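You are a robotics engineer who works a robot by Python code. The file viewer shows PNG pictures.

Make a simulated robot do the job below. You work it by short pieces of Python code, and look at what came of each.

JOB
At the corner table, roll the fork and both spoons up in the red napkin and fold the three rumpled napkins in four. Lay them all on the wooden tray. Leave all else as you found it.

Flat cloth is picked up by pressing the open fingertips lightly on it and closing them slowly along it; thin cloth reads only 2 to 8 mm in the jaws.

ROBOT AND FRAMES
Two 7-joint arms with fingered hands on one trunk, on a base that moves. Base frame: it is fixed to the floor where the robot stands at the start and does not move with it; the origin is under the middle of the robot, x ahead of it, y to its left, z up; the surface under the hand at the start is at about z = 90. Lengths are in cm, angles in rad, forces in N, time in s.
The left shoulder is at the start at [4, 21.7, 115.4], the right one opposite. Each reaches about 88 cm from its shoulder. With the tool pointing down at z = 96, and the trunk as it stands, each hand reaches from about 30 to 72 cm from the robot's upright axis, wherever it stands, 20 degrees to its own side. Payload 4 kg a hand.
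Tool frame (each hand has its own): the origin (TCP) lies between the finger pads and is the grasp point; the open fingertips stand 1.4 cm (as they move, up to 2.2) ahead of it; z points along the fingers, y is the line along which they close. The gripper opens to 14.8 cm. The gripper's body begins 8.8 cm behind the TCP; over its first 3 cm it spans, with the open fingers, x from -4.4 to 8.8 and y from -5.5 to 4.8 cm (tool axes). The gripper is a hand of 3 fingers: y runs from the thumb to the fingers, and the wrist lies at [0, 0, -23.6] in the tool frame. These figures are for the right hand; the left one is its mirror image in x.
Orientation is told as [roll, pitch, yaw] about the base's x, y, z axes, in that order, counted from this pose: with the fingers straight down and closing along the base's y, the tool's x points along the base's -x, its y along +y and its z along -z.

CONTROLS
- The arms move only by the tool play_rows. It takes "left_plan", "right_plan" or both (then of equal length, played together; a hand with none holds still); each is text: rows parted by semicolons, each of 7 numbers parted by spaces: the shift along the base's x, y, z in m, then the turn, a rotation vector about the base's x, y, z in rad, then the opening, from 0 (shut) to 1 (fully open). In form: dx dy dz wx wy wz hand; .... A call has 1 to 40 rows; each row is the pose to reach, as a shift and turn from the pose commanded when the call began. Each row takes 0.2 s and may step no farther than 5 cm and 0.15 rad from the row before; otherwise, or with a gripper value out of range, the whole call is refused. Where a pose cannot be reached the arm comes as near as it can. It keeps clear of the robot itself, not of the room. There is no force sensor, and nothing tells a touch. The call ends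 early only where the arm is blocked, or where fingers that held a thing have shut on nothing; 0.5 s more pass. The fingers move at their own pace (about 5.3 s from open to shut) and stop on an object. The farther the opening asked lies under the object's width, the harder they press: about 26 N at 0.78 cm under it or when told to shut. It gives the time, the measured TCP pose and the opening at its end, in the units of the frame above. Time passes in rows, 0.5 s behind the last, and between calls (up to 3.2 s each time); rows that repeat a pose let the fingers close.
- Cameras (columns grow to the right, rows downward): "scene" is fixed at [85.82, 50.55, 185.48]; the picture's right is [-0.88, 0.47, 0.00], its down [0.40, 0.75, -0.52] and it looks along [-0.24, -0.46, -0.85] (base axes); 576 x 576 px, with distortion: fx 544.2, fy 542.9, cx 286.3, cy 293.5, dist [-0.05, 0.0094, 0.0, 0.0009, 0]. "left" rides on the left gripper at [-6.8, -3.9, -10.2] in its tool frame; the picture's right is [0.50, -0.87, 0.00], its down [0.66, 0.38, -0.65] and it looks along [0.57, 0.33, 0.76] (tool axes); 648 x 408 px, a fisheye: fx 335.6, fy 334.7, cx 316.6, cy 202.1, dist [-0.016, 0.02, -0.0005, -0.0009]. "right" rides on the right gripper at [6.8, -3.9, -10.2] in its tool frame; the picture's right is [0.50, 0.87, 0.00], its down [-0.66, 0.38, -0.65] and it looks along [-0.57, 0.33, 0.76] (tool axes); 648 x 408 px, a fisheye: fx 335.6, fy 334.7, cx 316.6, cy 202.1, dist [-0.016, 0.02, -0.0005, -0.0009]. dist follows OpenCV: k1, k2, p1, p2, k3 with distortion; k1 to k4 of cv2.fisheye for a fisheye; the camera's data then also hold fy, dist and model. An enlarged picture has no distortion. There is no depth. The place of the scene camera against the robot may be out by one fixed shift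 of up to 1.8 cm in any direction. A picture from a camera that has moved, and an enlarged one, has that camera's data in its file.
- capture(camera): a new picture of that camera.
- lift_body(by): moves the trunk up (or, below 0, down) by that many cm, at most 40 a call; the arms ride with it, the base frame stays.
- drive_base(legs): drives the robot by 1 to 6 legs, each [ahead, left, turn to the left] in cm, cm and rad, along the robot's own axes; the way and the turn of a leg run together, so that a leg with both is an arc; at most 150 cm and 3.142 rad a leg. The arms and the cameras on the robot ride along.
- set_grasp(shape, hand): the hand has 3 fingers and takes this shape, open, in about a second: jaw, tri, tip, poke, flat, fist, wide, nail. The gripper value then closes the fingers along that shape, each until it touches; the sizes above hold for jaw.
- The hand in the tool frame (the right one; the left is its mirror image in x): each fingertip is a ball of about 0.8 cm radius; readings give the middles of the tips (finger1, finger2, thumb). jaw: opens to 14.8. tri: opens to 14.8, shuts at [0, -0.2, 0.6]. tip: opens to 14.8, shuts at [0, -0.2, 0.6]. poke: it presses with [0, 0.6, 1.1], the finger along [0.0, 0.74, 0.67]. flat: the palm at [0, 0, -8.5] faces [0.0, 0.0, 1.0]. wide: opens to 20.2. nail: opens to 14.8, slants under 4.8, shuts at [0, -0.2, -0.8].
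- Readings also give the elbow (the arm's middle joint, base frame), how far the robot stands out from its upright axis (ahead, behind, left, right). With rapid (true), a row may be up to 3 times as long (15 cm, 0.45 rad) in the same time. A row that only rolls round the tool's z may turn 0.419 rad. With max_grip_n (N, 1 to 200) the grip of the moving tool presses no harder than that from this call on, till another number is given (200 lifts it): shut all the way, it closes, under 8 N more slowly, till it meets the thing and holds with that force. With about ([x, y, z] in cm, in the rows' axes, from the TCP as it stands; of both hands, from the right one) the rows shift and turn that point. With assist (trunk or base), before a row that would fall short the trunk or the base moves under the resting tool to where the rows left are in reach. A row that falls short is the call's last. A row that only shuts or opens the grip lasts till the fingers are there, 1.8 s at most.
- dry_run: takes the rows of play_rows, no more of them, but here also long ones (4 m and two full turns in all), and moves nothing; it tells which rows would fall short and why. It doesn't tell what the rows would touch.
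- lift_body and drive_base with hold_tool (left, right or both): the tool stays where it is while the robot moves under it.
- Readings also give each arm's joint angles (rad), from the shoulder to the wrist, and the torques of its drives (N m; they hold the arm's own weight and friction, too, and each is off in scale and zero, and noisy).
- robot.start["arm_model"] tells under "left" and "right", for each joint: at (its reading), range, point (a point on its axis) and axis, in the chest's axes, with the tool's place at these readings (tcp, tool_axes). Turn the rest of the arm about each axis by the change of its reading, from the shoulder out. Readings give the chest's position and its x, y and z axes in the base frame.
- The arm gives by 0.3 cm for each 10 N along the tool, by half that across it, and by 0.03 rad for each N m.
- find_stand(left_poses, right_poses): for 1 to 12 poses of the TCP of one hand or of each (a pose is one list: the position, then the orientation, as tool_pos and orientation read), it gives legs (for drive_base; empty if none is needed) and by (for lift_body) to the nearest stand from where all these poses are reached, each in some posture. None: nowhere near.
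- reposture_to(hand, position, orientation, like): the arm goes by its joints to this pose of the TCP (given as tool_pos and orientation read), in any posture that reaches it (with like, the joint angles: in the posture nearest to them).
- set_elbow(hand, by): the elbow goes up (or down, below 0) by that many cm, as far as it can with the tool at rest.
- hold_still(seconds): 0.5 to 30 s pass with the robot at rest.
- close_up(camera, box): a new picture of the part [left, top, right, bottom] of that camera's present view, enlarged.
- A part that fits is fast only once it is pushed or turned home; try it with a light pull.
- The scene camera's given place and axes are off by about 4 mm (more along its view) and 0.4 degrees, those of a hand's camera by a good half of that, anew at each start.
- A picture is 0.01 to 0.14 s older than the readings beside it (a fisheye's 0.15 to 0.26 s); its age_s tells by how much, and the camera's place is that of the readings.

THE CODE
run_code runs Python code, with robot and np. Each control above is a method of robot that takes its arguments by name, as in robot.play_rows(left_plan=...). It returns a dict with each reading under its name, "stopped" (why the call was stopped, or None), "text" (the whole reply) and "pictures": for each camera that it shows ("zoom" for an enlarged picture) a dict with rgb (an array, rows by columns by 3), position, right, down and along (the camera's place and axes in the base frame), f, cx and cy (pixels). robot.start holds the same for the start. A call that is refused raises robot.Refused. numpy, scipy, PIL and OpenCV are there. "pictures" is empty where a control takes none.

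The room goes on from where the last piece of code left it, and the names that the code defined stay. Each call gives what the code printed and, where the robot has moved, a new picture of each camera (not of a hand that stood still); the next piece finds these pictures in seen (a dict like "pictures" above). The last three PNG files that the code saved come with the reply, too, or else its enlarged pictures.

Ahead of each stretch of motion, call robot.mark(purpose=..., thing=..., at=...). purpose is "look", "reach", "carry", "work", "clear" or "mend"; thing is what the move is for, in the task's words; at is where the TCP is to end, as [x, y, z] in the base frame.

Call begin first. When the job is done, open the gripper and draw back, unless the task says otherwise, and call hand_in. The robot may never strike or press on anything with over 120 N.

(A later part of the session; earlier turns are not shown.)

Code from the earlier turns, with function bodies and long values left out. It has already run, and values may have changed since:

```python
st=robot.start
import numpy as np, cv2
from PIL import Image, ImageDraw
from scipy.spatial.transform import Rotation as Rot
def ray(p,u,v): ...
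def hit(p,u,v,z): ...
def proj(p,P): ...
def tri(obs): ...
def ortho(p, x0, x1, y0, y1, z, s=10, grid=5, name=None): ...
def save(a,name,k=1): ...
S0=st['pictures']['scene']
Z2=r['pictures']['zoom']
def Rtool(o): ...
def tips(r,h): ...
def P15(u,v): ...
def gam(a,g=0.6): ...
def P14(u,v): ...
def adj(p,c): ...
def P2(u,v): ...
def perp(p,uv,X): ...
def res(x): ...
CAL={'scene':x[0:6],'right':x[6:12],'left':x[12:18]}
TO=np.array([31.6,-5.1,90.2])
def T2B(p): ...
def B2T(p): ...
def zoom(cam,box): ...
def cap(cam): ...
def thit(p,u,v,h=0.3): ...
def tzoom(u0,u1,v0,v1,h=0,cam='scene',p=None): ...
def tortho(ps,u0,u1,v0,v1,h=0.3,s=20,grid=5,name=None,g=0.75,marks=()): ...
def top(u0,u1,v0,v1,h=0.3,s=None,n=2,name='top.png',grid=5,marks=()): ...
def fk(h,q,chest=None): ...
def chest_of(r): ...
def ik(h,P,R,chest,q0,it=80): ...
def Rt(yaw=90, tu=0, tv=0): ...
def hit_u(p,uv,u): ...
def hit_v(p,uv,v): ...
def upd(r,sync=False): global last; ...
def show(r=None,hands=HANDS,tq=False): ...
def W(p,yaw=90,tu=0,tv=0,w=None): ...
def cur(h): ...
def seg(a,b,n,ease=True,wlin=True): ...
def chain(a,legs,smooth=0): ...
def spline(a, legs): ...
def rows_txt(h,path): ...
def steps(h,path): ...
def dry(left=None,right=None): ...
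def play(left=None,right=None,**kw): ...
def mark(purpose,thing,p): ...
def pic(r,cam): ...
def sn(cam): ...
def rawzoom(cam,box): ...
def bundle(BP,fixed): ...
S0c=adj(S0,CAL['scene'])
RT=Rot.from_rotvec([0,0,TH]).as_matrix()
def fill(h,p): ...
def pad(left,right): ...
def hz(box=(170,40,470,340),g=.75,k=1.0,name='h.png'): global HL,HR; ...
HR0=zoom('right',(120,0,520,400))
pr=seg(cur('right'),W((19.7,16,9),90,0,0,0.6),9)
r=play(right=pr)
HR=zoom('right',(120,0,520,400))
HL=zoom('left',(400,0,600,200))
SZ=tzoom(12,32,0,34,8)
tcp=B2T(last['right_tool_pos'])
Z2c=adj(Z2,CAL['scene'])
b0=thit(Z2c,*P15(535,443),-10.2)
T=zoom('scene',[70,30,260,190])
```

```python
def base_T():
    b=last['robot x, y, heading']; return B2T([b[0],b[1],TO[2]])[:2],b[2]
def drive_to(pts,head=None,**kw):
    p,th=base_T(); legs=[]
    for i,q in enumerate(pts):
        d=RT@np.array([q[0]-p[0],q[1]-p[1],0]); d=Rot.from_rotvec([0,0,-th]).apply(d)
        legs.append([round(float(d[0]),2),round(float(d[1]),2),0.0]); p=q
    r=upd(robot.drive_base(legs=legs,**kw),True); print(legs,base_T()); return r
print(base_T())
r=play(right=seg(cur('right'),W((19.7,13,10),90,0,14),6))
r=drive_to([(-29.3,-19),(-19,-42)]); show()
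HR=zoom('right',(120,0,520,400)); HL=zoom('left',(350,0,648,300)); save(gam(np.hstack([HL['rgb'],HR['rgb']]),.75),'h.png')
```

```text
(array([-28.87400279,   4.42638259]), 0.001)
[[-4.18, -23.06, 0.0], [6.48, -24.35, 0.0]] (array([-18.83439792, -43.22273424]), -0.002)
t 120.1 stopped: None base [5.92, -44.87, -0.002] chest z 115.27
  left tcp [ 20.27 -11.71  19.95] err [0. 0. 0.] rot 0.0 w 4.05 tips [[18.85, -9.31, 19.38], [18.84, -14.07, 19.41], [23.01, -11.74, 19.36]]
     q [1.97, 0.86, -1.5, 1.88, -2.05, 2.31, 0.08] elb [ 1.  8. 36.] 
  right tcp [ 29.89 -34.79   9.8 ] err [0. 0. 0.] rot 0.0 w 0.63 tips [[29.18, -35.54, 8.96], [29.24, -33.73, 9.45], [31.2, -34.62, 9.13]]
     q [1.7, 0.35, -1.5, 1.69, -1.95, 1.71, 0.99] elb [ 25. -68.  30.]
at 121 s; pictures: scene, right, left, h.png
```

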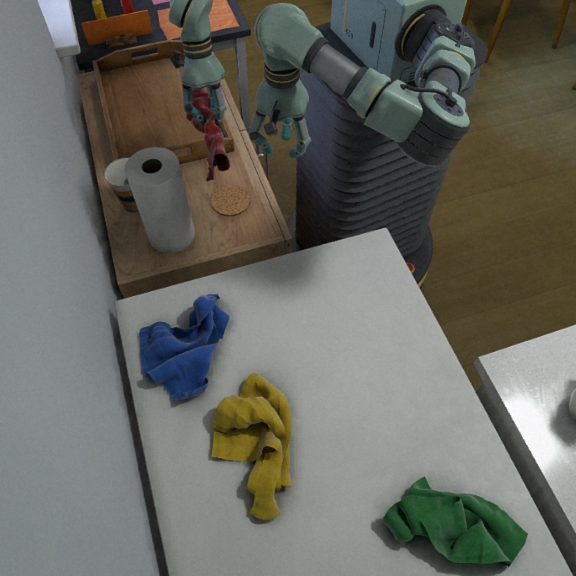

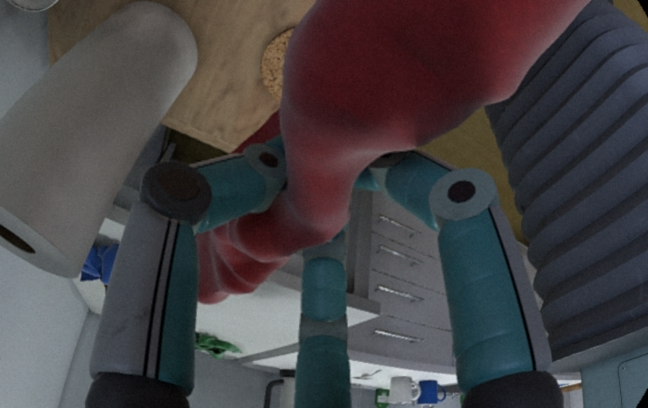

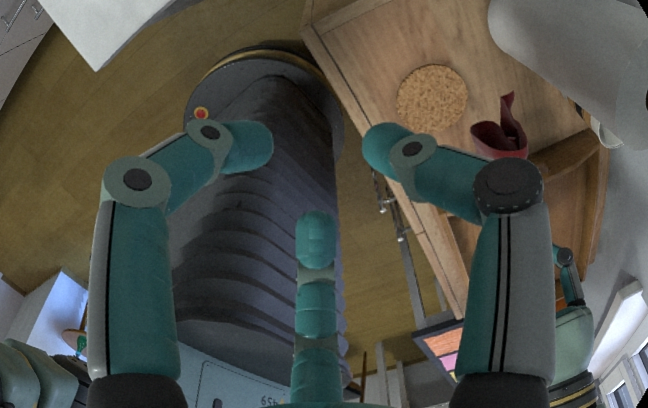

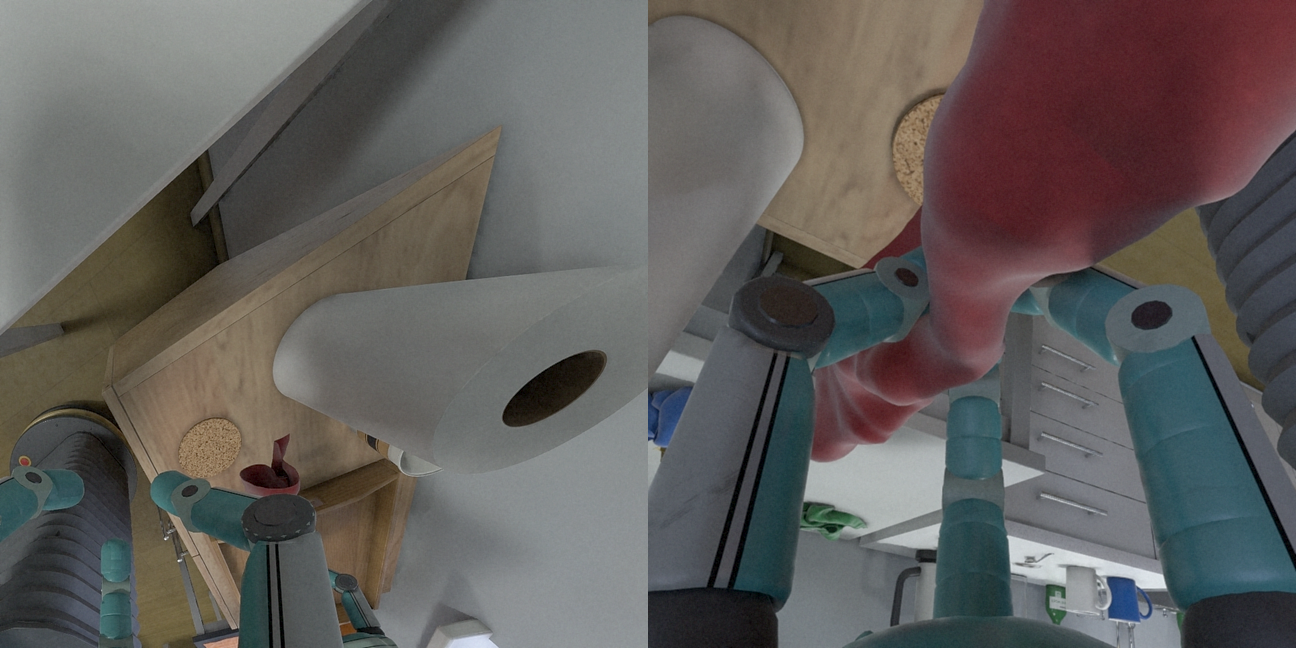

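```python
print('coaster',thit(HL,210,446,-9.8), thit(Z2c,*P15(524,582),-9.8))
pr=spline(cur('right'),[(W((32,-58,7.5),90,0,15),8),(W((37,-74,0.5),90,0,16),8)])
d=dry(right=pr)
if 'every row' in d['text']:
    r=play(right=pr); show(hands=['right'])
SZ=zoom('scene',[70,20,250,200]); save(gam(SZ['rgb']),'a.png',1.6)
p=cap('left'); uv=proj(p,last['right_tool_pos'])[0]; print(uv)
HL=zoom('left',(uv[0]-50,min(uv[1]-60,308),uv[0]+50,min(uv[1]+40,408))); save(gam(HL['rgb']),'b.png',1.2)
```

```text
coaster [ 29.35140361 -26.38558324  -9.8       ] [ 28.82919031 -27.25185671  -9.8       ]
right 16 rows, max step 3.31 cm 0.002 rad
every row is in reach
right fingertips at the last pose, as now bent (base frame): [[55.3, -84.6, 89.8], [55.6, -82.9, 90.3], [57.4, -84.0, 89.9]]
t 129.6 stopped: None base [5.92, -44.87, -0.002] chest z 115.27
  right tcp [ 36.95 -74.06   0.48] err [-0.05 -0.06 -0.02] rot 0.01 w 0.63 tips [[36.24, -74.79, -0.38], [36.29, -73.0, 0.15], [38.26, -73.86, -0.18]]
     q [1.56, 1.13, -1.61, 1.54, -1.84, 1.65, 0.03] elb [ 11. -92.  25.] 
[536.18955995 301.96002748]
at 130 s; pictures: scene, right, a.png, b.png
```

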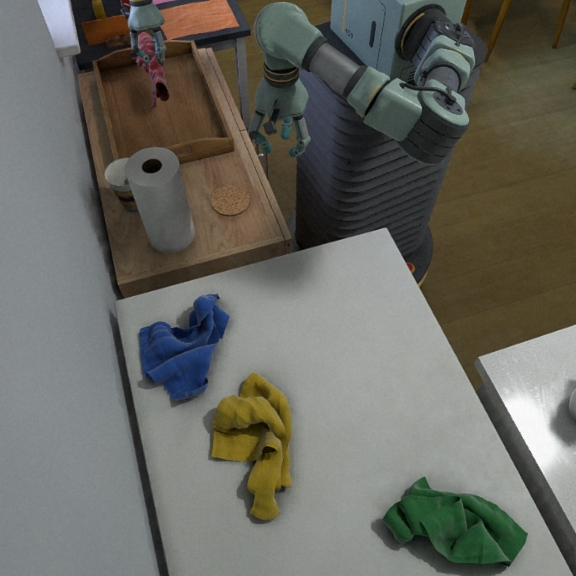

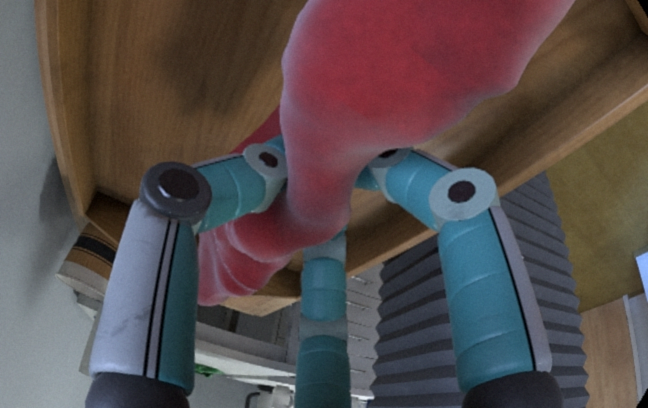

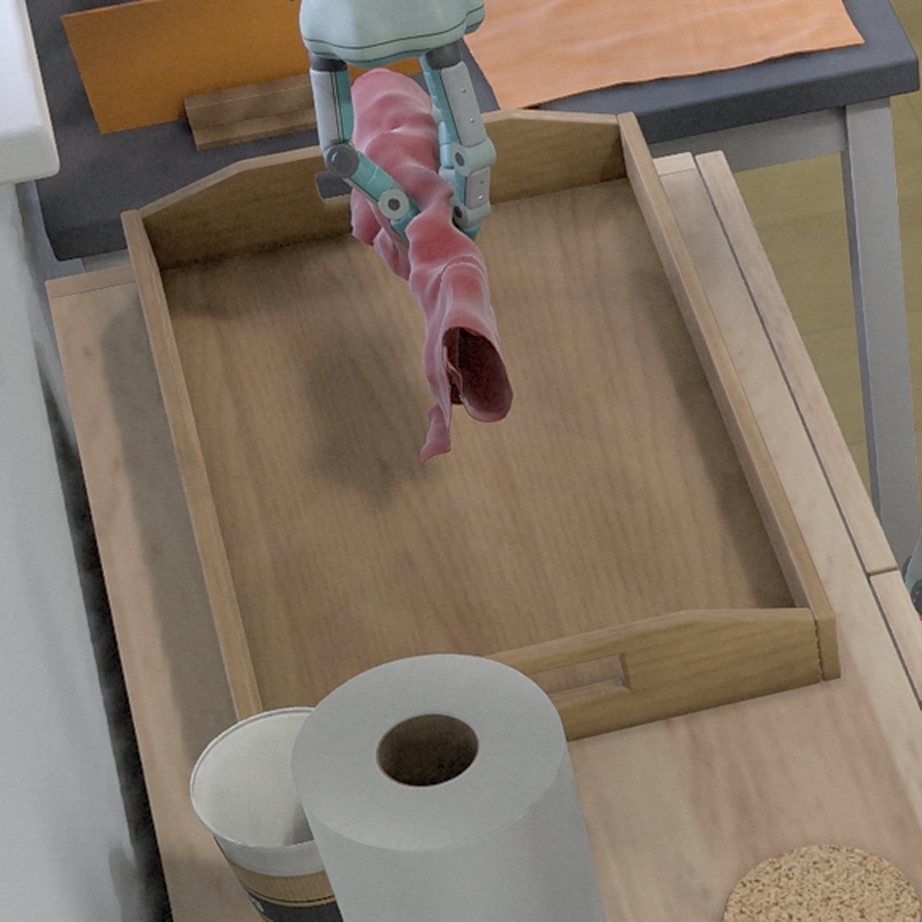

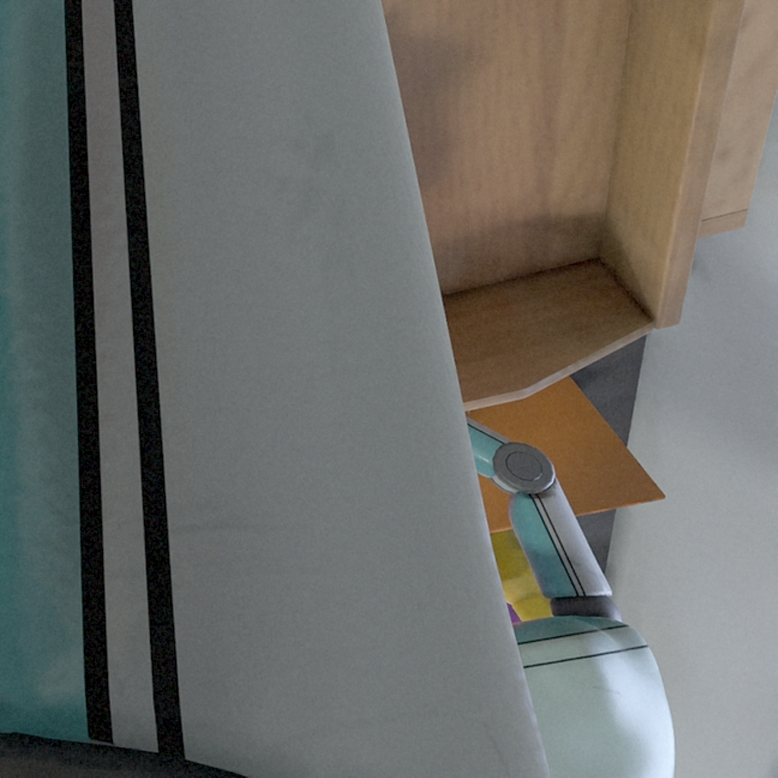

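```python
def PK(u,v,k): return ((u+.5)/k-.5,(v+.5)/k-.5)
R_=sn('right')
print('FR floor: left',thit(HL,*PK(600,260,1.2),-9.4),'scene',thit(SZ,*PK(162,269,1.6),-9.4))
print('NR floor: right',thit(R_,645,33,-9.4),'scene',thit(SZ,*PK(628,177,1.6),-9.4))
print('FL floor: right',thit(R_,95,191,-9.4))
print(tri([(HL,*PK(600,260,1.2)),(SZ,*PK(162,269,1.6))])[0]-TO, tri([(R_,645,33),(SZ,*PK(628,177,1.6))])[0]-TO)
tcp=B2T(last['right_tool_pos'])
for n,uv,vs in(('left end',(478,378),(11,12.5,14)),('tail',(422,460),(11,12.5,14)),('right end',(378,75),(-11,-13,-15))):
    for dv in vs: print(n,(hit_v(SZ,PK(*uv,1.6),tcp[1]+dv)-tcp).round(1))
im=cv2.resize(SZ['rgb'],None,fx=1.6,fy=1.6)
HR=zoom('right',(0,0,300,300)); save(gam(HR['rgb']),'b.png',1.4)
SZ2=zoom('scene',[115,15,210,120]); im=cv2.resize(gam(SZ2['rgb']),None,fx=1.6,fy=1.6)
for t in tips(last,'right'):
    u,v=proj(SZ2,t)[0]*1.6; cv2.circle(im,(int(u),int(v)),20,(255,255,0),1)
save(im,'a.png')
```

```text
FR floor: left [ 53.56344807 -89.21754311  -9.4       ] scene [ 52.84978316 -89.29902677  -9.4       ]
NR floor: right [ 23.84041852 -88.73814405  -9.4       ] scene [ 24.1306894  -89.18976989  -9.4       ]
FL floor: right [ 53.84211034 -43.34578834  -9.4       ]
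[ 38.23062479 -94.88994085  -8.45028592] [  9.77974015 -91.34422384  -9.01626462]
left end [ 0.4 11.  -2.1]
left end [ 0.5 12.5 -0.9]
left end [ 0.6 14.   0.2]
tail [ 4.4 11.  -6.5]
tail [ 4.5 12.5 -5.3]
tail [ 4.5 14.  -4.1]
right end [  0.8 -11.    2.1]
right end [  0.7 -13.    0.9]
right end [  0.6 -15.   -0.3]
at 130 s; pictures: b.png, a.png
```

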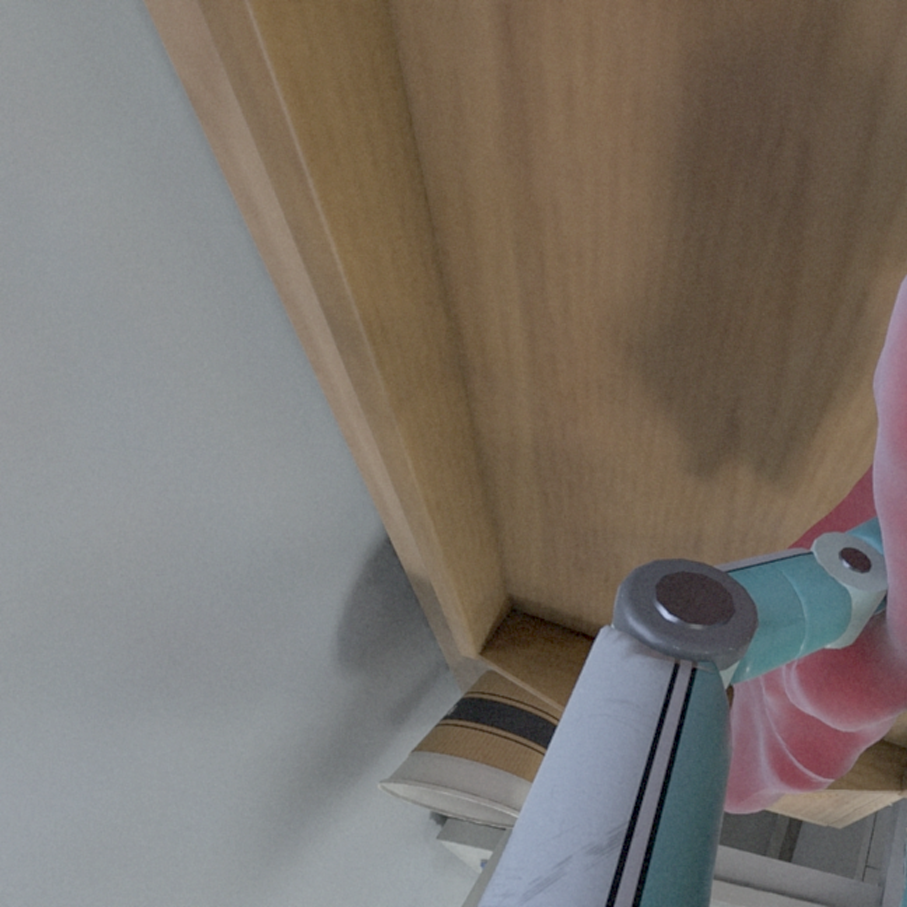

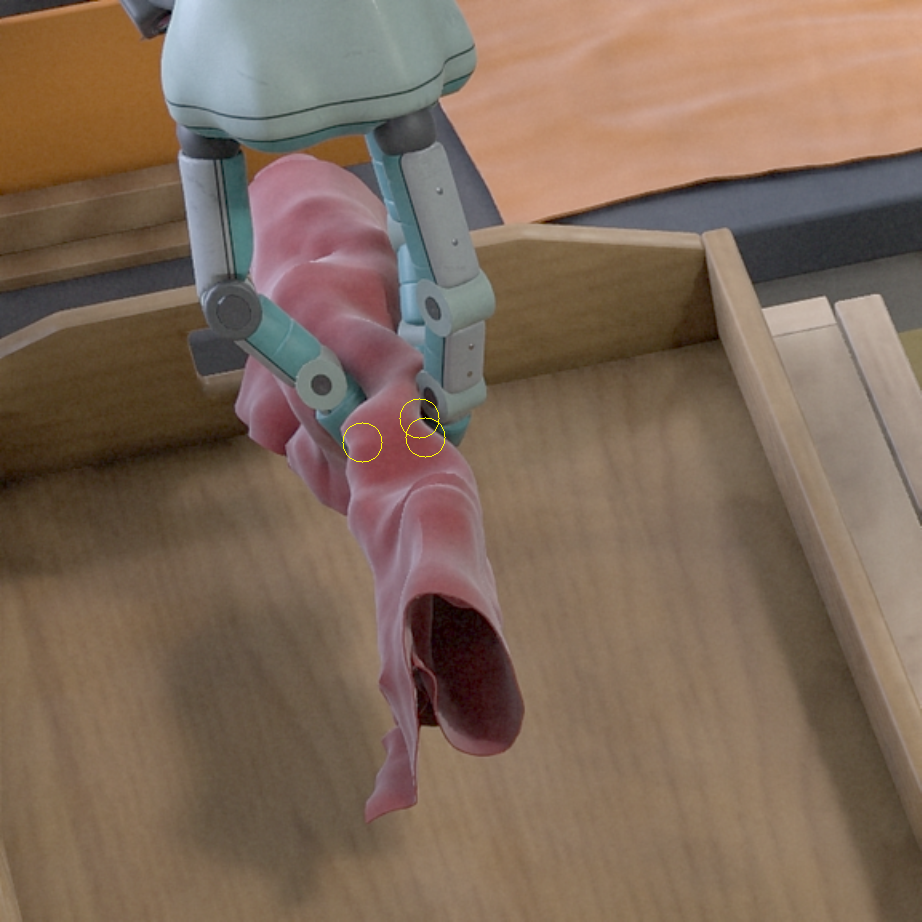

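```python
mark('carry','red napkin roll',(47.8,-73.8,-6.8))
pr=spline(cur('right'),[(W((38.2,-73.8,-3.3),90,-4,16),4),(W((42.5,-73.8,-5.2),90,-4,15),5),(W((46,-73.8,-6.2),90,4,12),5),(W((47.8,-73.8,-6.8),90,14,9),4)])
d=dry(right=pr)
if 'every row' in d['text']:
    r=play(right=pr); show(hands=['right'],tq=True)
SZ2=zoom('scene',[85,35,180,130]); save(gam(SZ2['rgb']),'a.png',1.6)
```

```text
right 18 rows, max step 1.18 cm 0.045 rad
every row is in reach
right fingertips at the last pose, as now bent (base frame): [[66.1, -86.2, 82.4], [66.4, -84.5, 82.7], [68.2, -85.7, 83.0]]
t 134.2 stopped: None base [5.92, -44.87, -0.002] chest z 115.27
  right tcp [ 47.73 -73.8   -6.71] err [-0.07  0.    0.09] rot 0.002 w 0.66 tips [[47.21, -74.61, -7.63], [47.1, -72.8, -7.45], [49.28, -73.71, -7.11]]
     q [1.4, 0.94, -1.58, 1.27, -1.96, 1.3, 0.12] elb [ 16. -88.  21.] ('tq', [11.95, 2.5, 7.67, 0.83, -0.47, -0.71, 0.01])
at 134 s; pictures: scene, right, a.png
```

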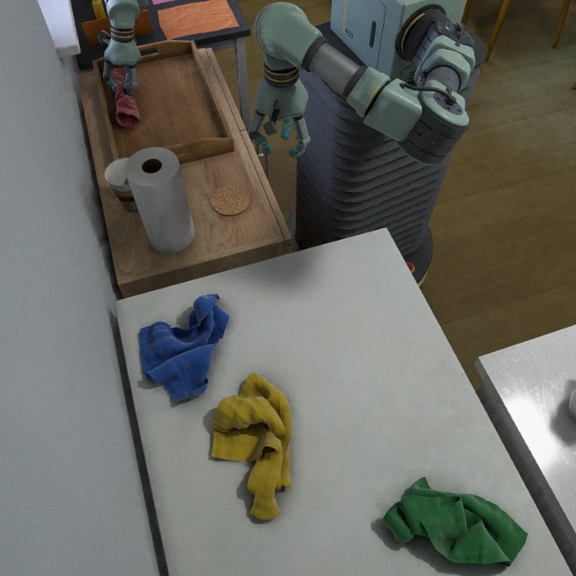

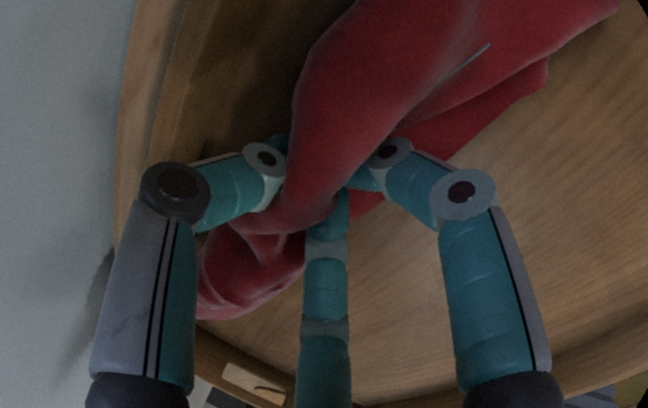

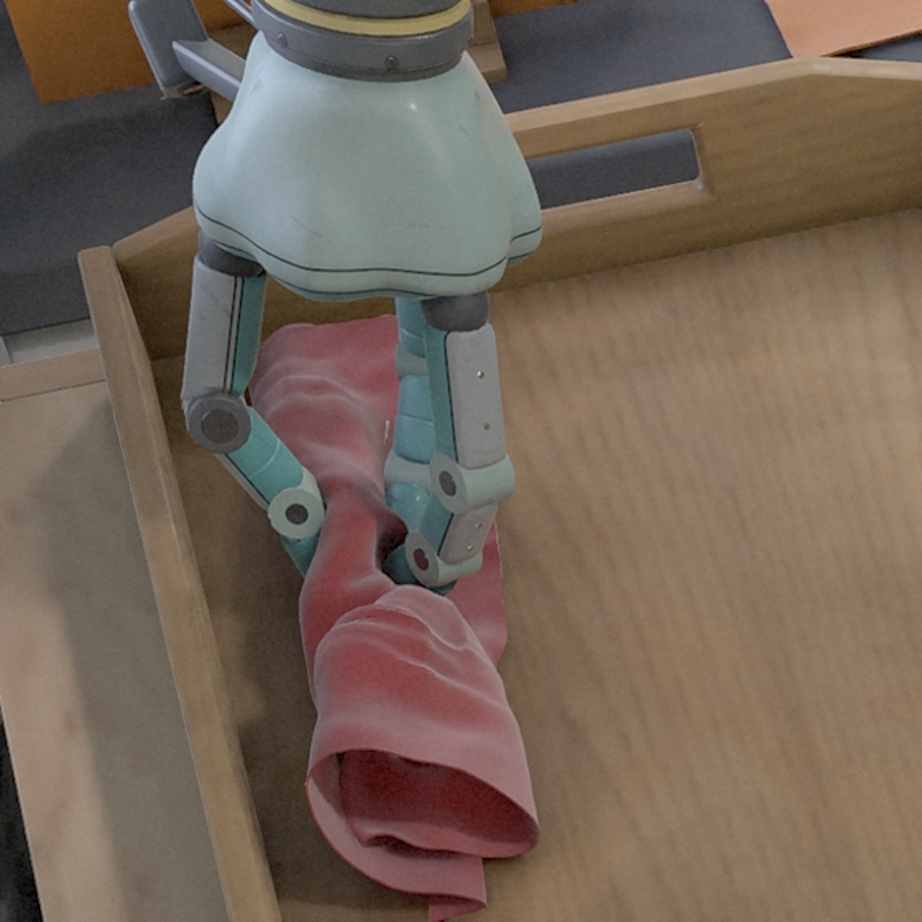

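```python
HR=zoom('right',(380,0,560,180)); save(gam(HR['rgb']),'b.png',1.0)
mark('clear','red napkin roll',(41,-70,8))
pr=spline(cur('right'),[(W((47.8,-73.8,-7.05),90,12,6,1.2),2),(W((47.0,-73.8,-6.8),90,10,3,6.8),11),(W((46.6,-73.8,-2.5),90,10,3,7.6),4),(W((38,-72,8),90,8,4,7.6),5)])
r=play(right=pr); show(hands=['right'],tq=True)
SZ2=zoom('scene',[85,45,180,140]); save(gam(SZ2['rgb']),'a.png',1.6)
HR=zoom('right',(0,0,330,300)); save(gam(HR['rgb']),'c.png',1.5)
```

```text
t 140.1 stopped: None base [5.92, -44.87, -0.002] chest z 115.3
  right tcp [ 37.92 -71.87   8.05] err [-0.08  0.13  0.05] rot 0.002 w 7.56 tips [[35.76, -75.62, 6.87], [35.69, -67.89, 7.51], [42.57, -71.75, 8.16]]
     q [1.81, 1.07, -1.71, 1.71, -2.05, 1.78, 0.24] elb [ 12. -91.  30.] ('tq', [11.06, -3.39, 9.13, -0.39, -0.41, -0.25, 0.02])
at 140 s; pictures: scene, right, b.png, a.png, c.png
```

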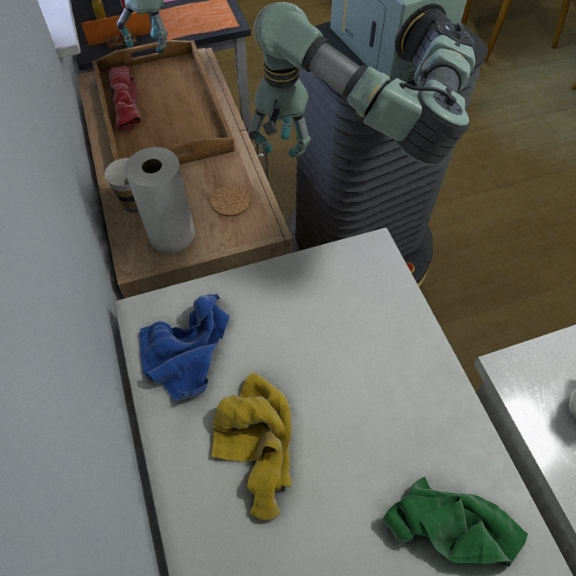

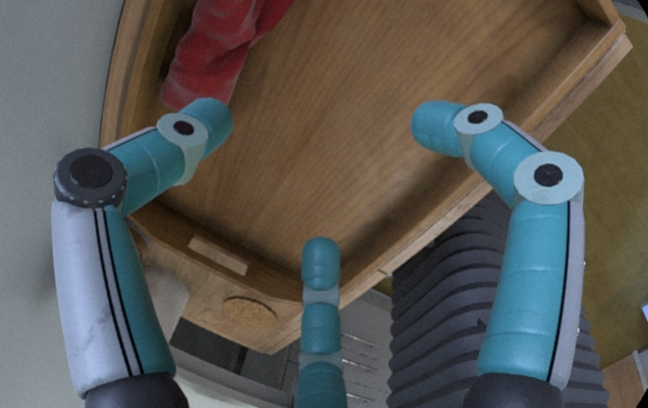

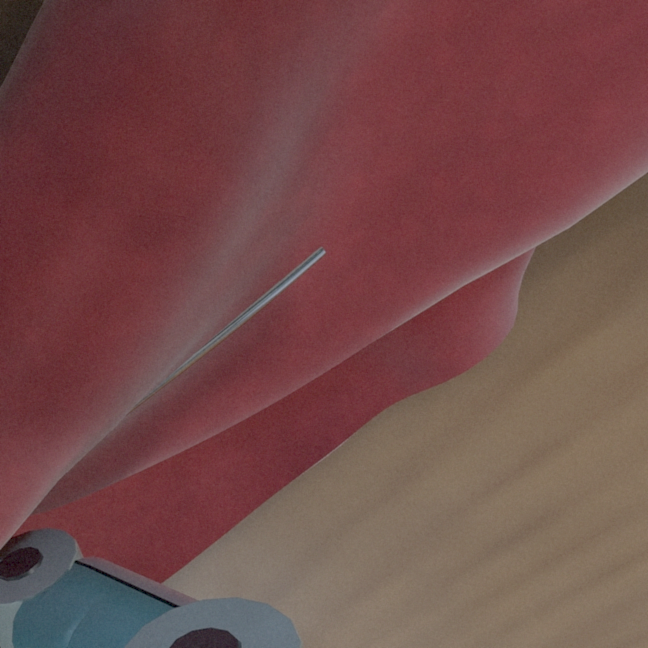

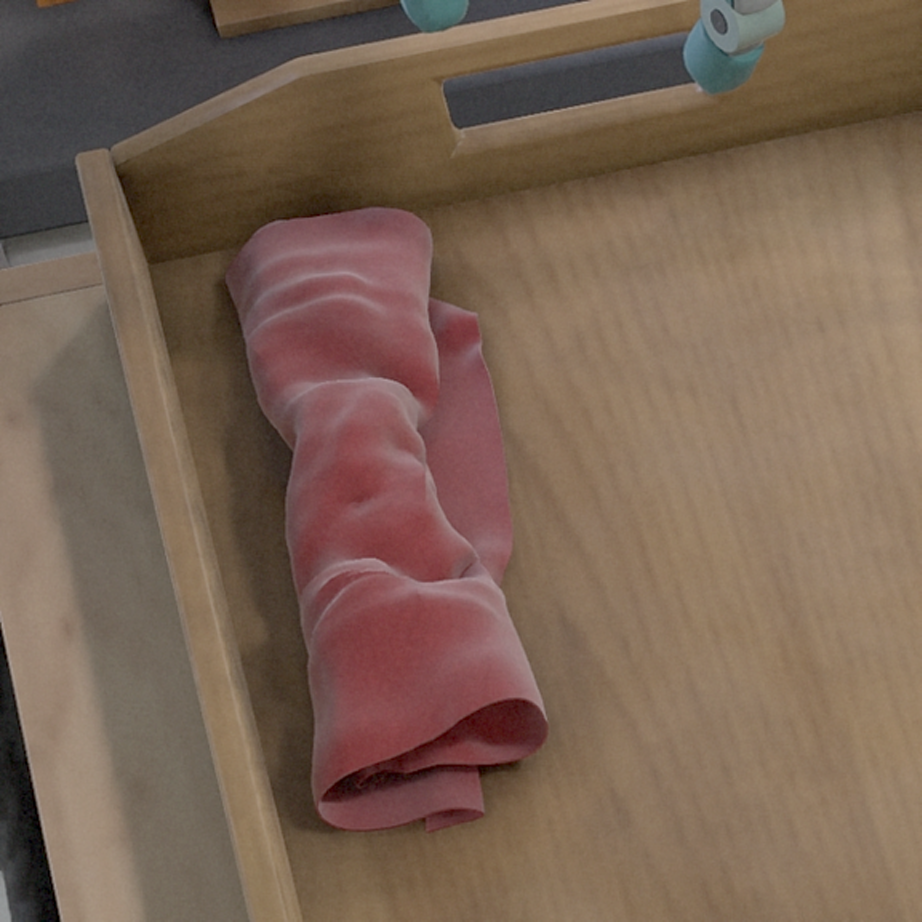

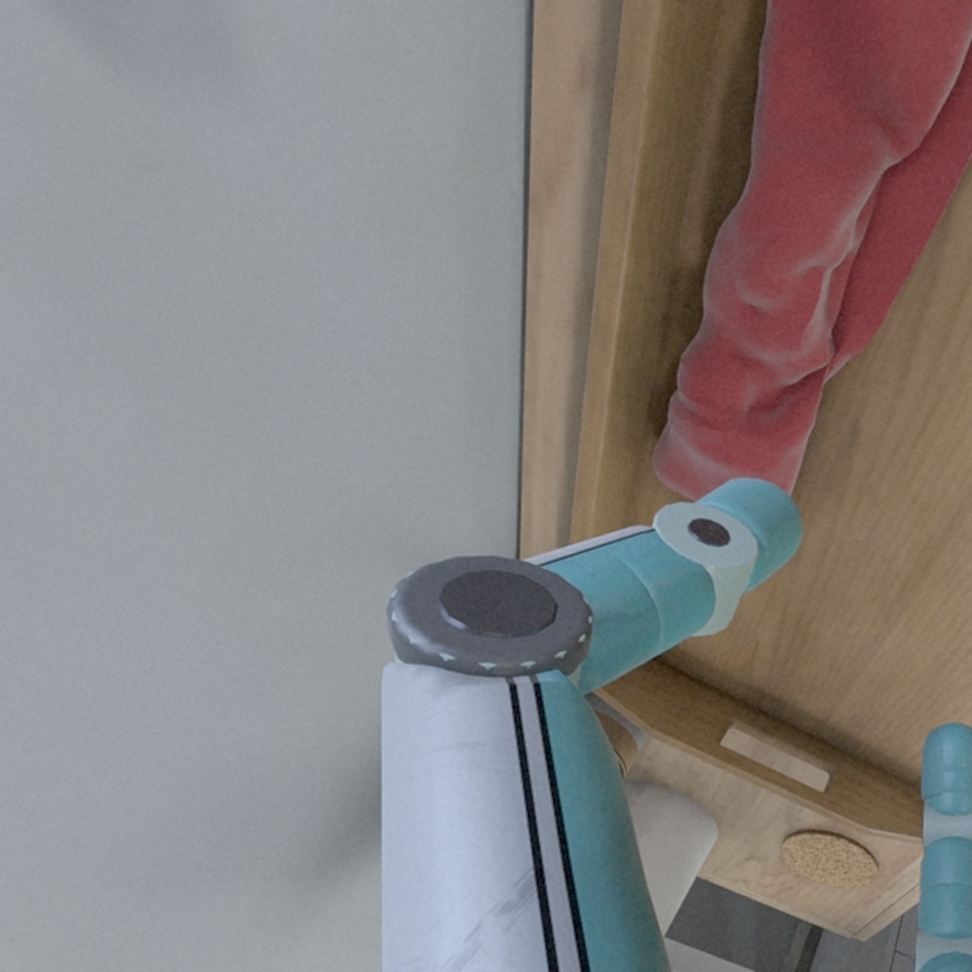

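```python
ps,_=top(22,56,-92,-42,h=-7.5,n=1,s=20,grid=5,name='tray.png')
G1=zoom('scene',[378,470,474,566]); G2=zoom('scene',[440,480,536,576])
save(np.hstack([gam(G1['rgb'],.55),gam(G2['rgb'],.55)]),'a.png',1.5)
p=st['pictures']['left']; save(gam(p['rgb'][0:140,10:170],.6),'b.png',5)
```

```text
at 140 s; pictures: tray.png, a.png, b.png
```

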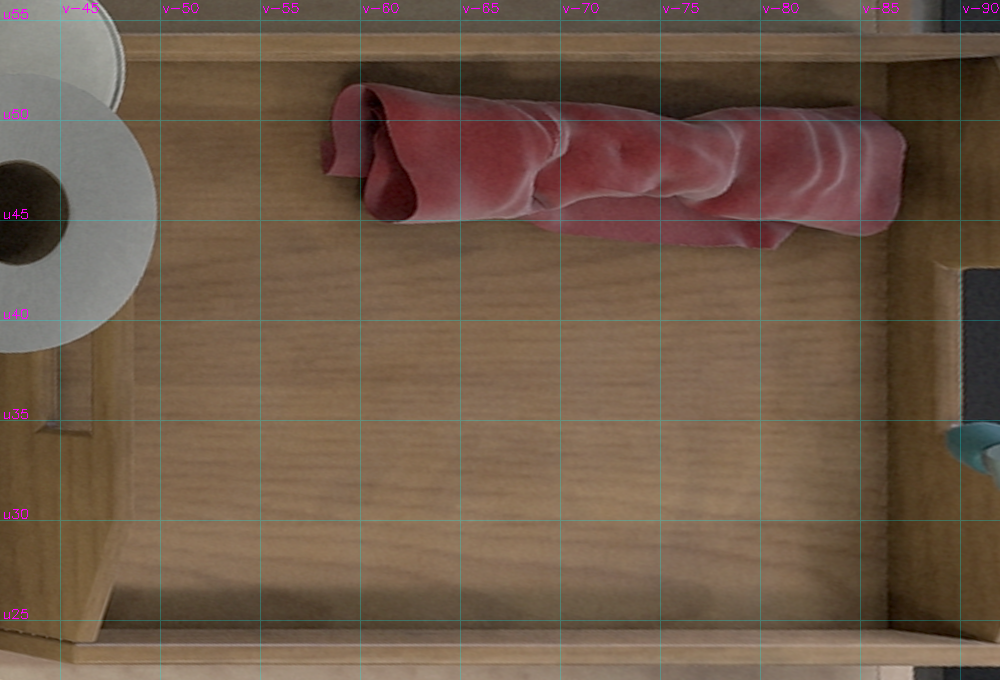

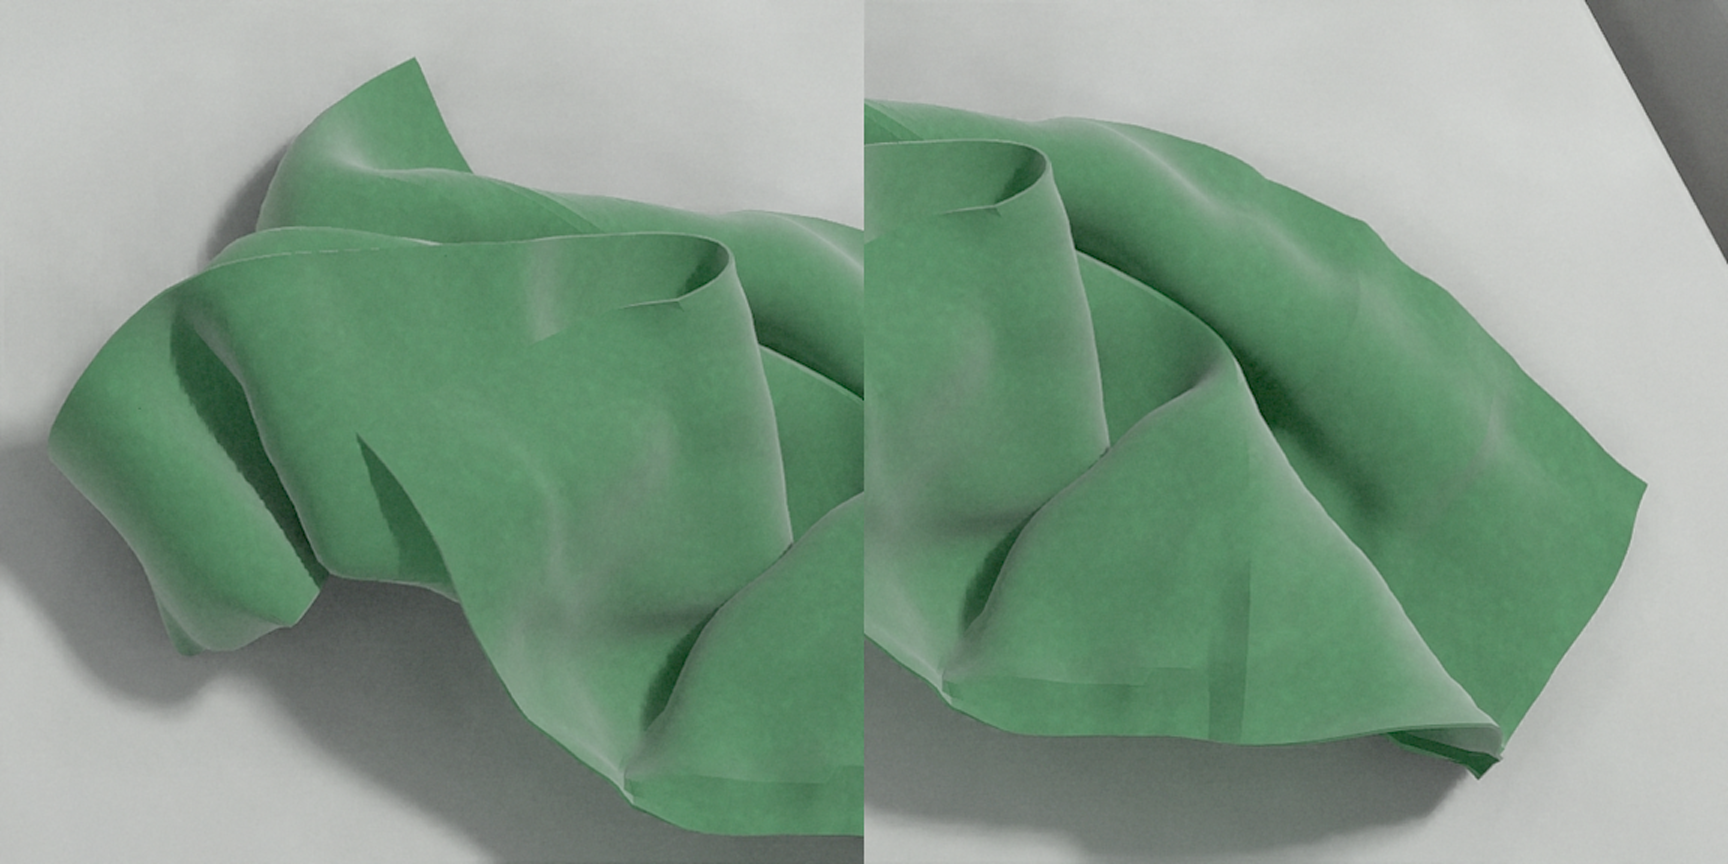

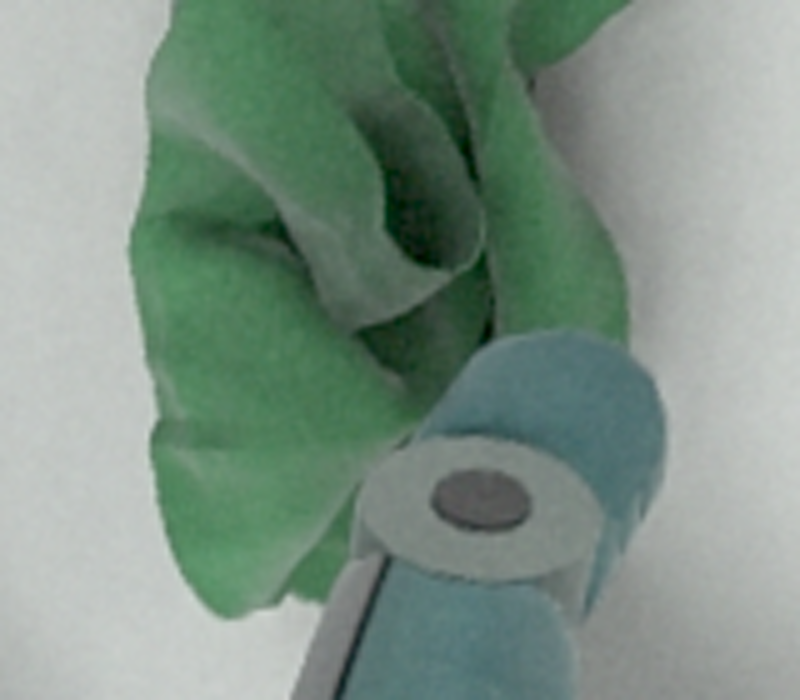

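```python
import glob
fs=sorted(glob.glob('*left*.png')); print(fs[:40])
im=Image.open(fs[1]); print(im.info)
```

```text
['left.png']
Traceback (most recent call last):
  File "code58", line 4, in <module>
    im=Image.open(fs[1]); print(im.info)
                  ~~^^^
IndexError: list index out of range
at 140 s; pictures: none, as the robot has not moved
```

```python
L0=adj(st['pictures']['left'],CAL['left'])
X,e=tri([(L0,382,100),(S0c,477,357)]); Xc=B2T(X); print('counter corner',Xc,e)
def height(p,ub,ut,h0):
    b=thit(p,*ub,h0); o=B2T(p['position']); r=ray(p,*ut)@RT
    s=np.dot((b-o)[:2],r[:2])/np.dot(r[:2],r[:2]); return b.round(1),(o+r*s).round(1)
print('jug',height(L0,(287,232),(279,292),Xc[2]))
print('mug',height(L0,(360,338),(365,378),Xc[2]))
print('pot base',thit(L0,170,290,Xc[2]),thit(L0,215,310,Xc[2]))
HR=zoom('right',(130,330,330,408)); HL=zoom('left',(0,0,200,200))
save(gam(HR['rgb']),'a.png');save(gam(HL['rgb']),'b.png')
```

```text
counter corner [-3.1911749  34.43463039  1.37951094] [np.float64(0.12653456548806802), np.float64(0.12653456548806347)]
jug (array([-16.8,  50.3,   1.4]), array([-16.6,  50.6,  10.7]))
mug (array([-50.5,  49.6,   1.4]), array([-50.6,  49.2,  10.2]))
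pot base [-23.305132    75.81505542   1.37951094] [-31.10665783  71.27766816   1.37951094]
at 140 s; pictures: a.png, b.png
```

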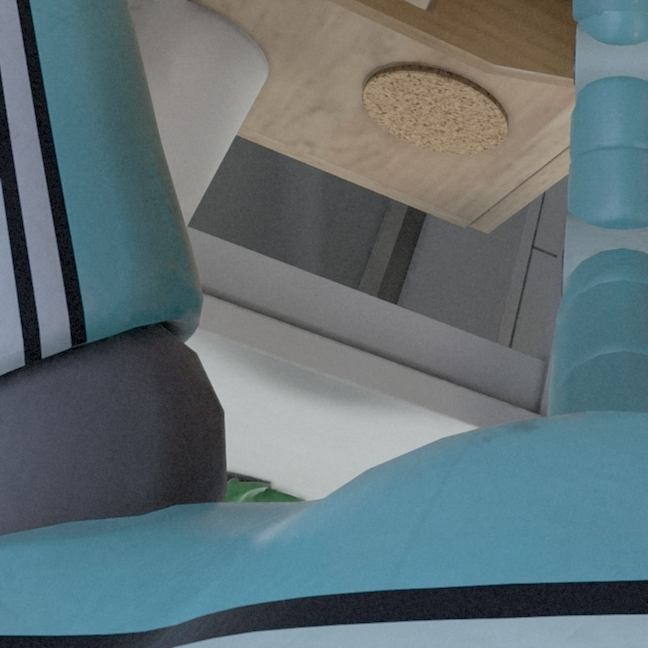

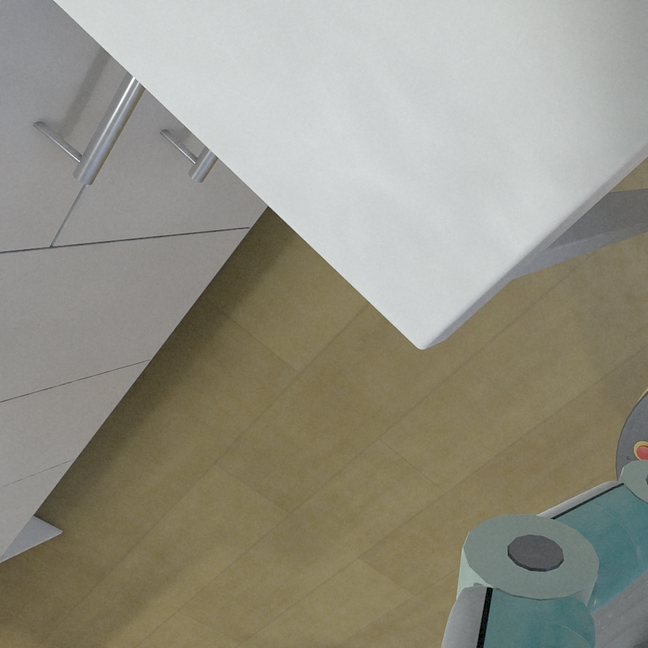

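```python
HIST=[]
mark('reach','green napkin',(6.5,62.5,1.3))
r=play(right=seg(cur('right'),W((30,-42,16),90,0,0,5),11))
r=drive_to([(-31,-19),(-31,2.3)]); show()
```

```text
[[-8.2, 25.84, 0.0], [3.35, 21.03, 0.0]] (array([-31.50148415,   2.44243659]), -0.002)
t 147.5 stopped: None base [0.69, 2.23, -0.002] chest z 115.3
  left tcp [ 7.73 34.24 19.89] err [0. 0. 0.] rot 0.0 w 4.05 tips [[6.3, 36.63, 19.31], [6.31, 31.87, 19.36], [10.48, 34.23, 19.31]]
     q [1.97, 0.86, -1.5, 1.88, -2.05, 2.31, 0.08] elb [-11.  53.  36.] 
  right tcp [17.56  3.97 15.99] err [0. 0. 0.] rot 0.0 w 5.16 tips [[15.88, 1.03, 15.5], [15.96, 6.98, 15.33], [20.89, 3.97, 15.4]]
     q [1.9, 0.37, -1.58, 1.64, -1.95, 2.04, 0.76] elb [ 11. -23.  37.]
at 147 s; pictures: scene, right, left
```

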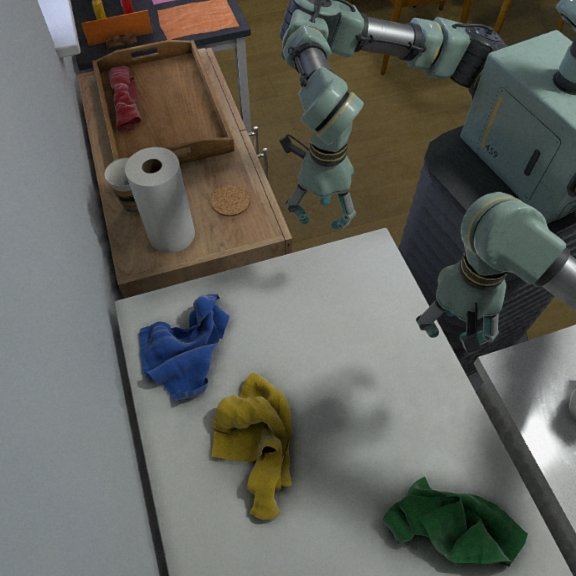

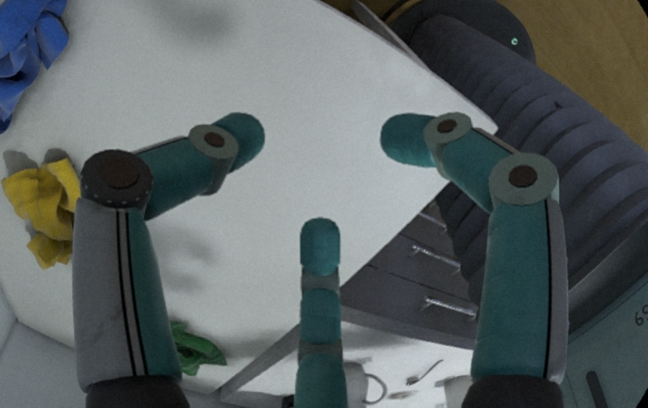

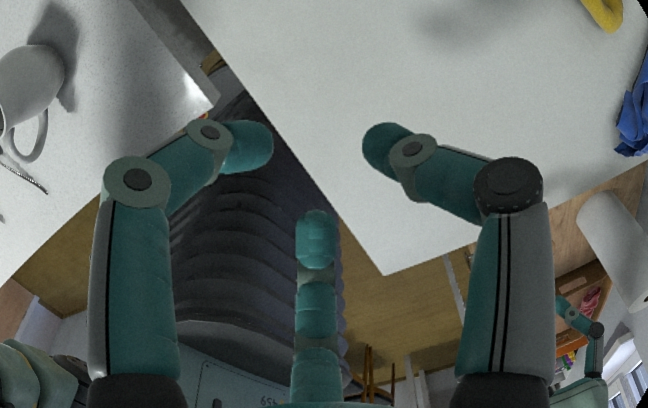

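```python
TO0=TO.copy(); RT0=RT.copy(); ODO=[np.eye(3),np.zeros(3)]
def scn(p):
    q=adj(p,CAL['scene']); R,t=ODO
    q['position']=R@q['position']+t
    for k in('right','down','along'): q[k]=R@q[k]
    return q
def fixp(p,cam): return scn(p) if cam=='scene' else adj(p,CAL[cam])
def zoom(cam,box): return fixp(robot.close_up(camera=cam,box=[int(round(b)) for b in box])['pictures']['zoom'],cam)
def cap(cam): return fixp(robot.capture(camera=cam)['pictures'][cam],cam)
def sn(cam): return fixp(seen[cam],cam)
def set_odo(du,dv,dth=0,about=(0,0)):
    # the hand cameras see a table point at true + (du,dv), turned by dth about 'about' (in the present table frame)
    global RT,S0c
    c=T2B([about[0],about[1],0]); Rz=Rot.from_rotvec([0,0,dth]).as_matrix(); sh=RT@np.array([du,dv,0.])
    t=c-Rz@c+sh
    ODO[0]=Rz@ODO[0]; ODO[1]=Rz@ODO[1]+t
    TO[:]=ODO[0]@TO0+ODO[1]; RT=ODO[0]@RT0; S0c=scn(S0)
HL=zoom('left',(340,230,430,320)); HL2=zoom('left',(150,0,270,120)); HR=zoom('right',(450,90,540,180))
save(np.hstack([gam(HL['rgb']),gam(HL2['rgb']),gam(HR['rgb'])]),'a.png')
```

```text
at 147 s; pictures: a.png
```

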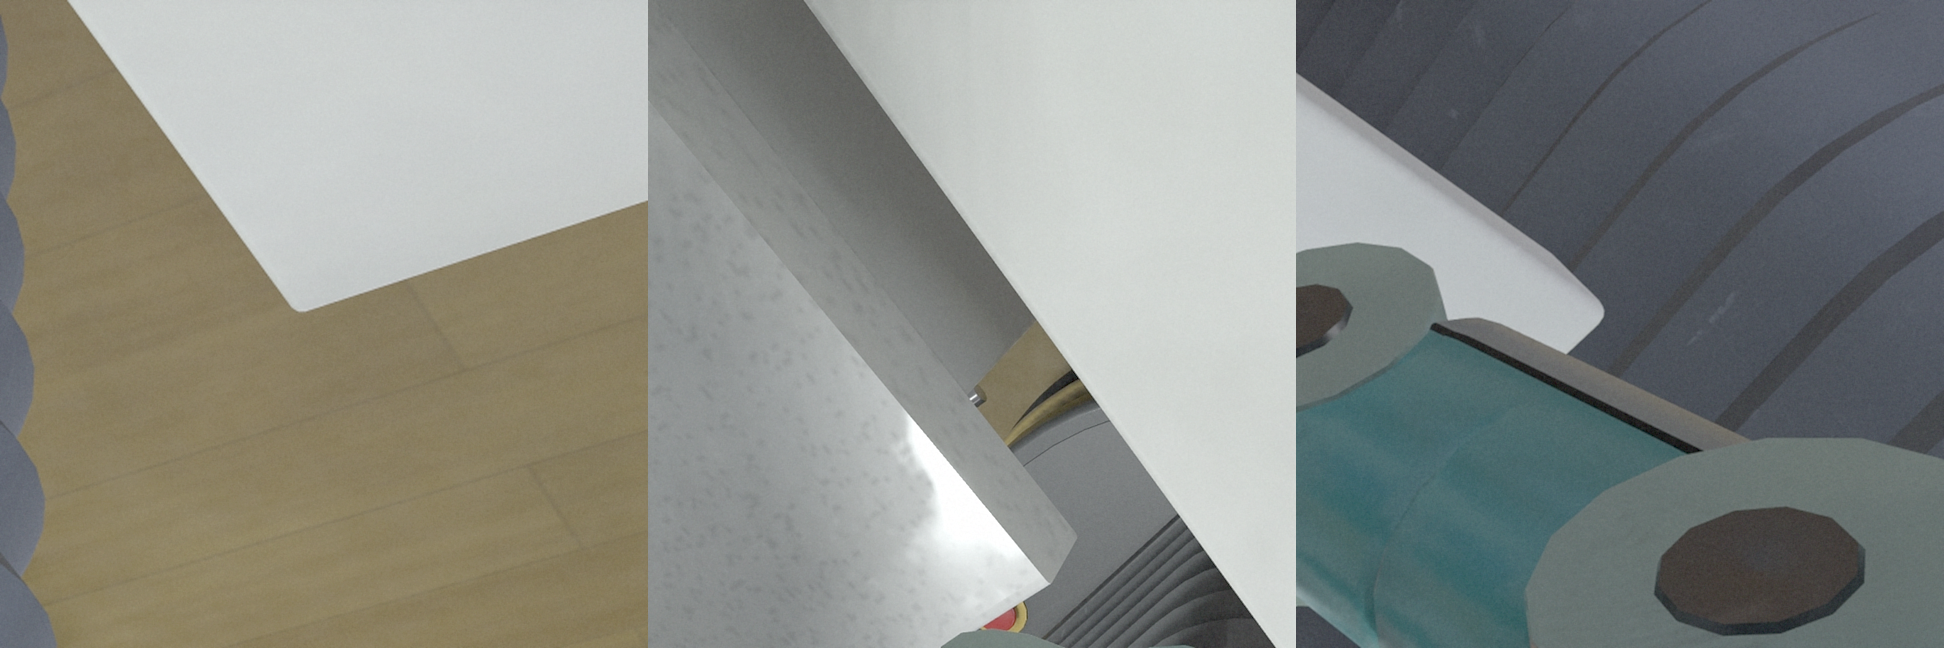

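```python
print(thit(HL,299,312,0),thit(HL,69,0,0),thit(HL,647,200,0),thit(HL2,803-648,0,0),thit(HL2,1275-648,647,0),thit(HR,1605-1296,313,0))
G2=zoom('scene',[440,480,536,576])
for uv in((1647,484),(1503,752),(1367,222),(1270,178)): print(thit(G2,*P15(uv[0]-864,uv[1]),0.3))
```

```text
[0.09683615 0.19087438 0.        ] [ 0.04170566 12.08910471  0.        ] [8.20184947 0.16958191 0.        ] [-0.00537543 45.58305334  0.        ] [-0.00523085 30.20467407  0.        ] [-0.06412824 -0.17873303  0.        ]
[ 3.67471896 64.73941693  0.3       ]
[ 8.52980989 67.79081175  0.3       ]
[ 6.24737794 59.05621638  0.3       ]
[ 7.59864816 57.76853766  0.3       ]
at 147 s; pictures: 212_zoom.png
```

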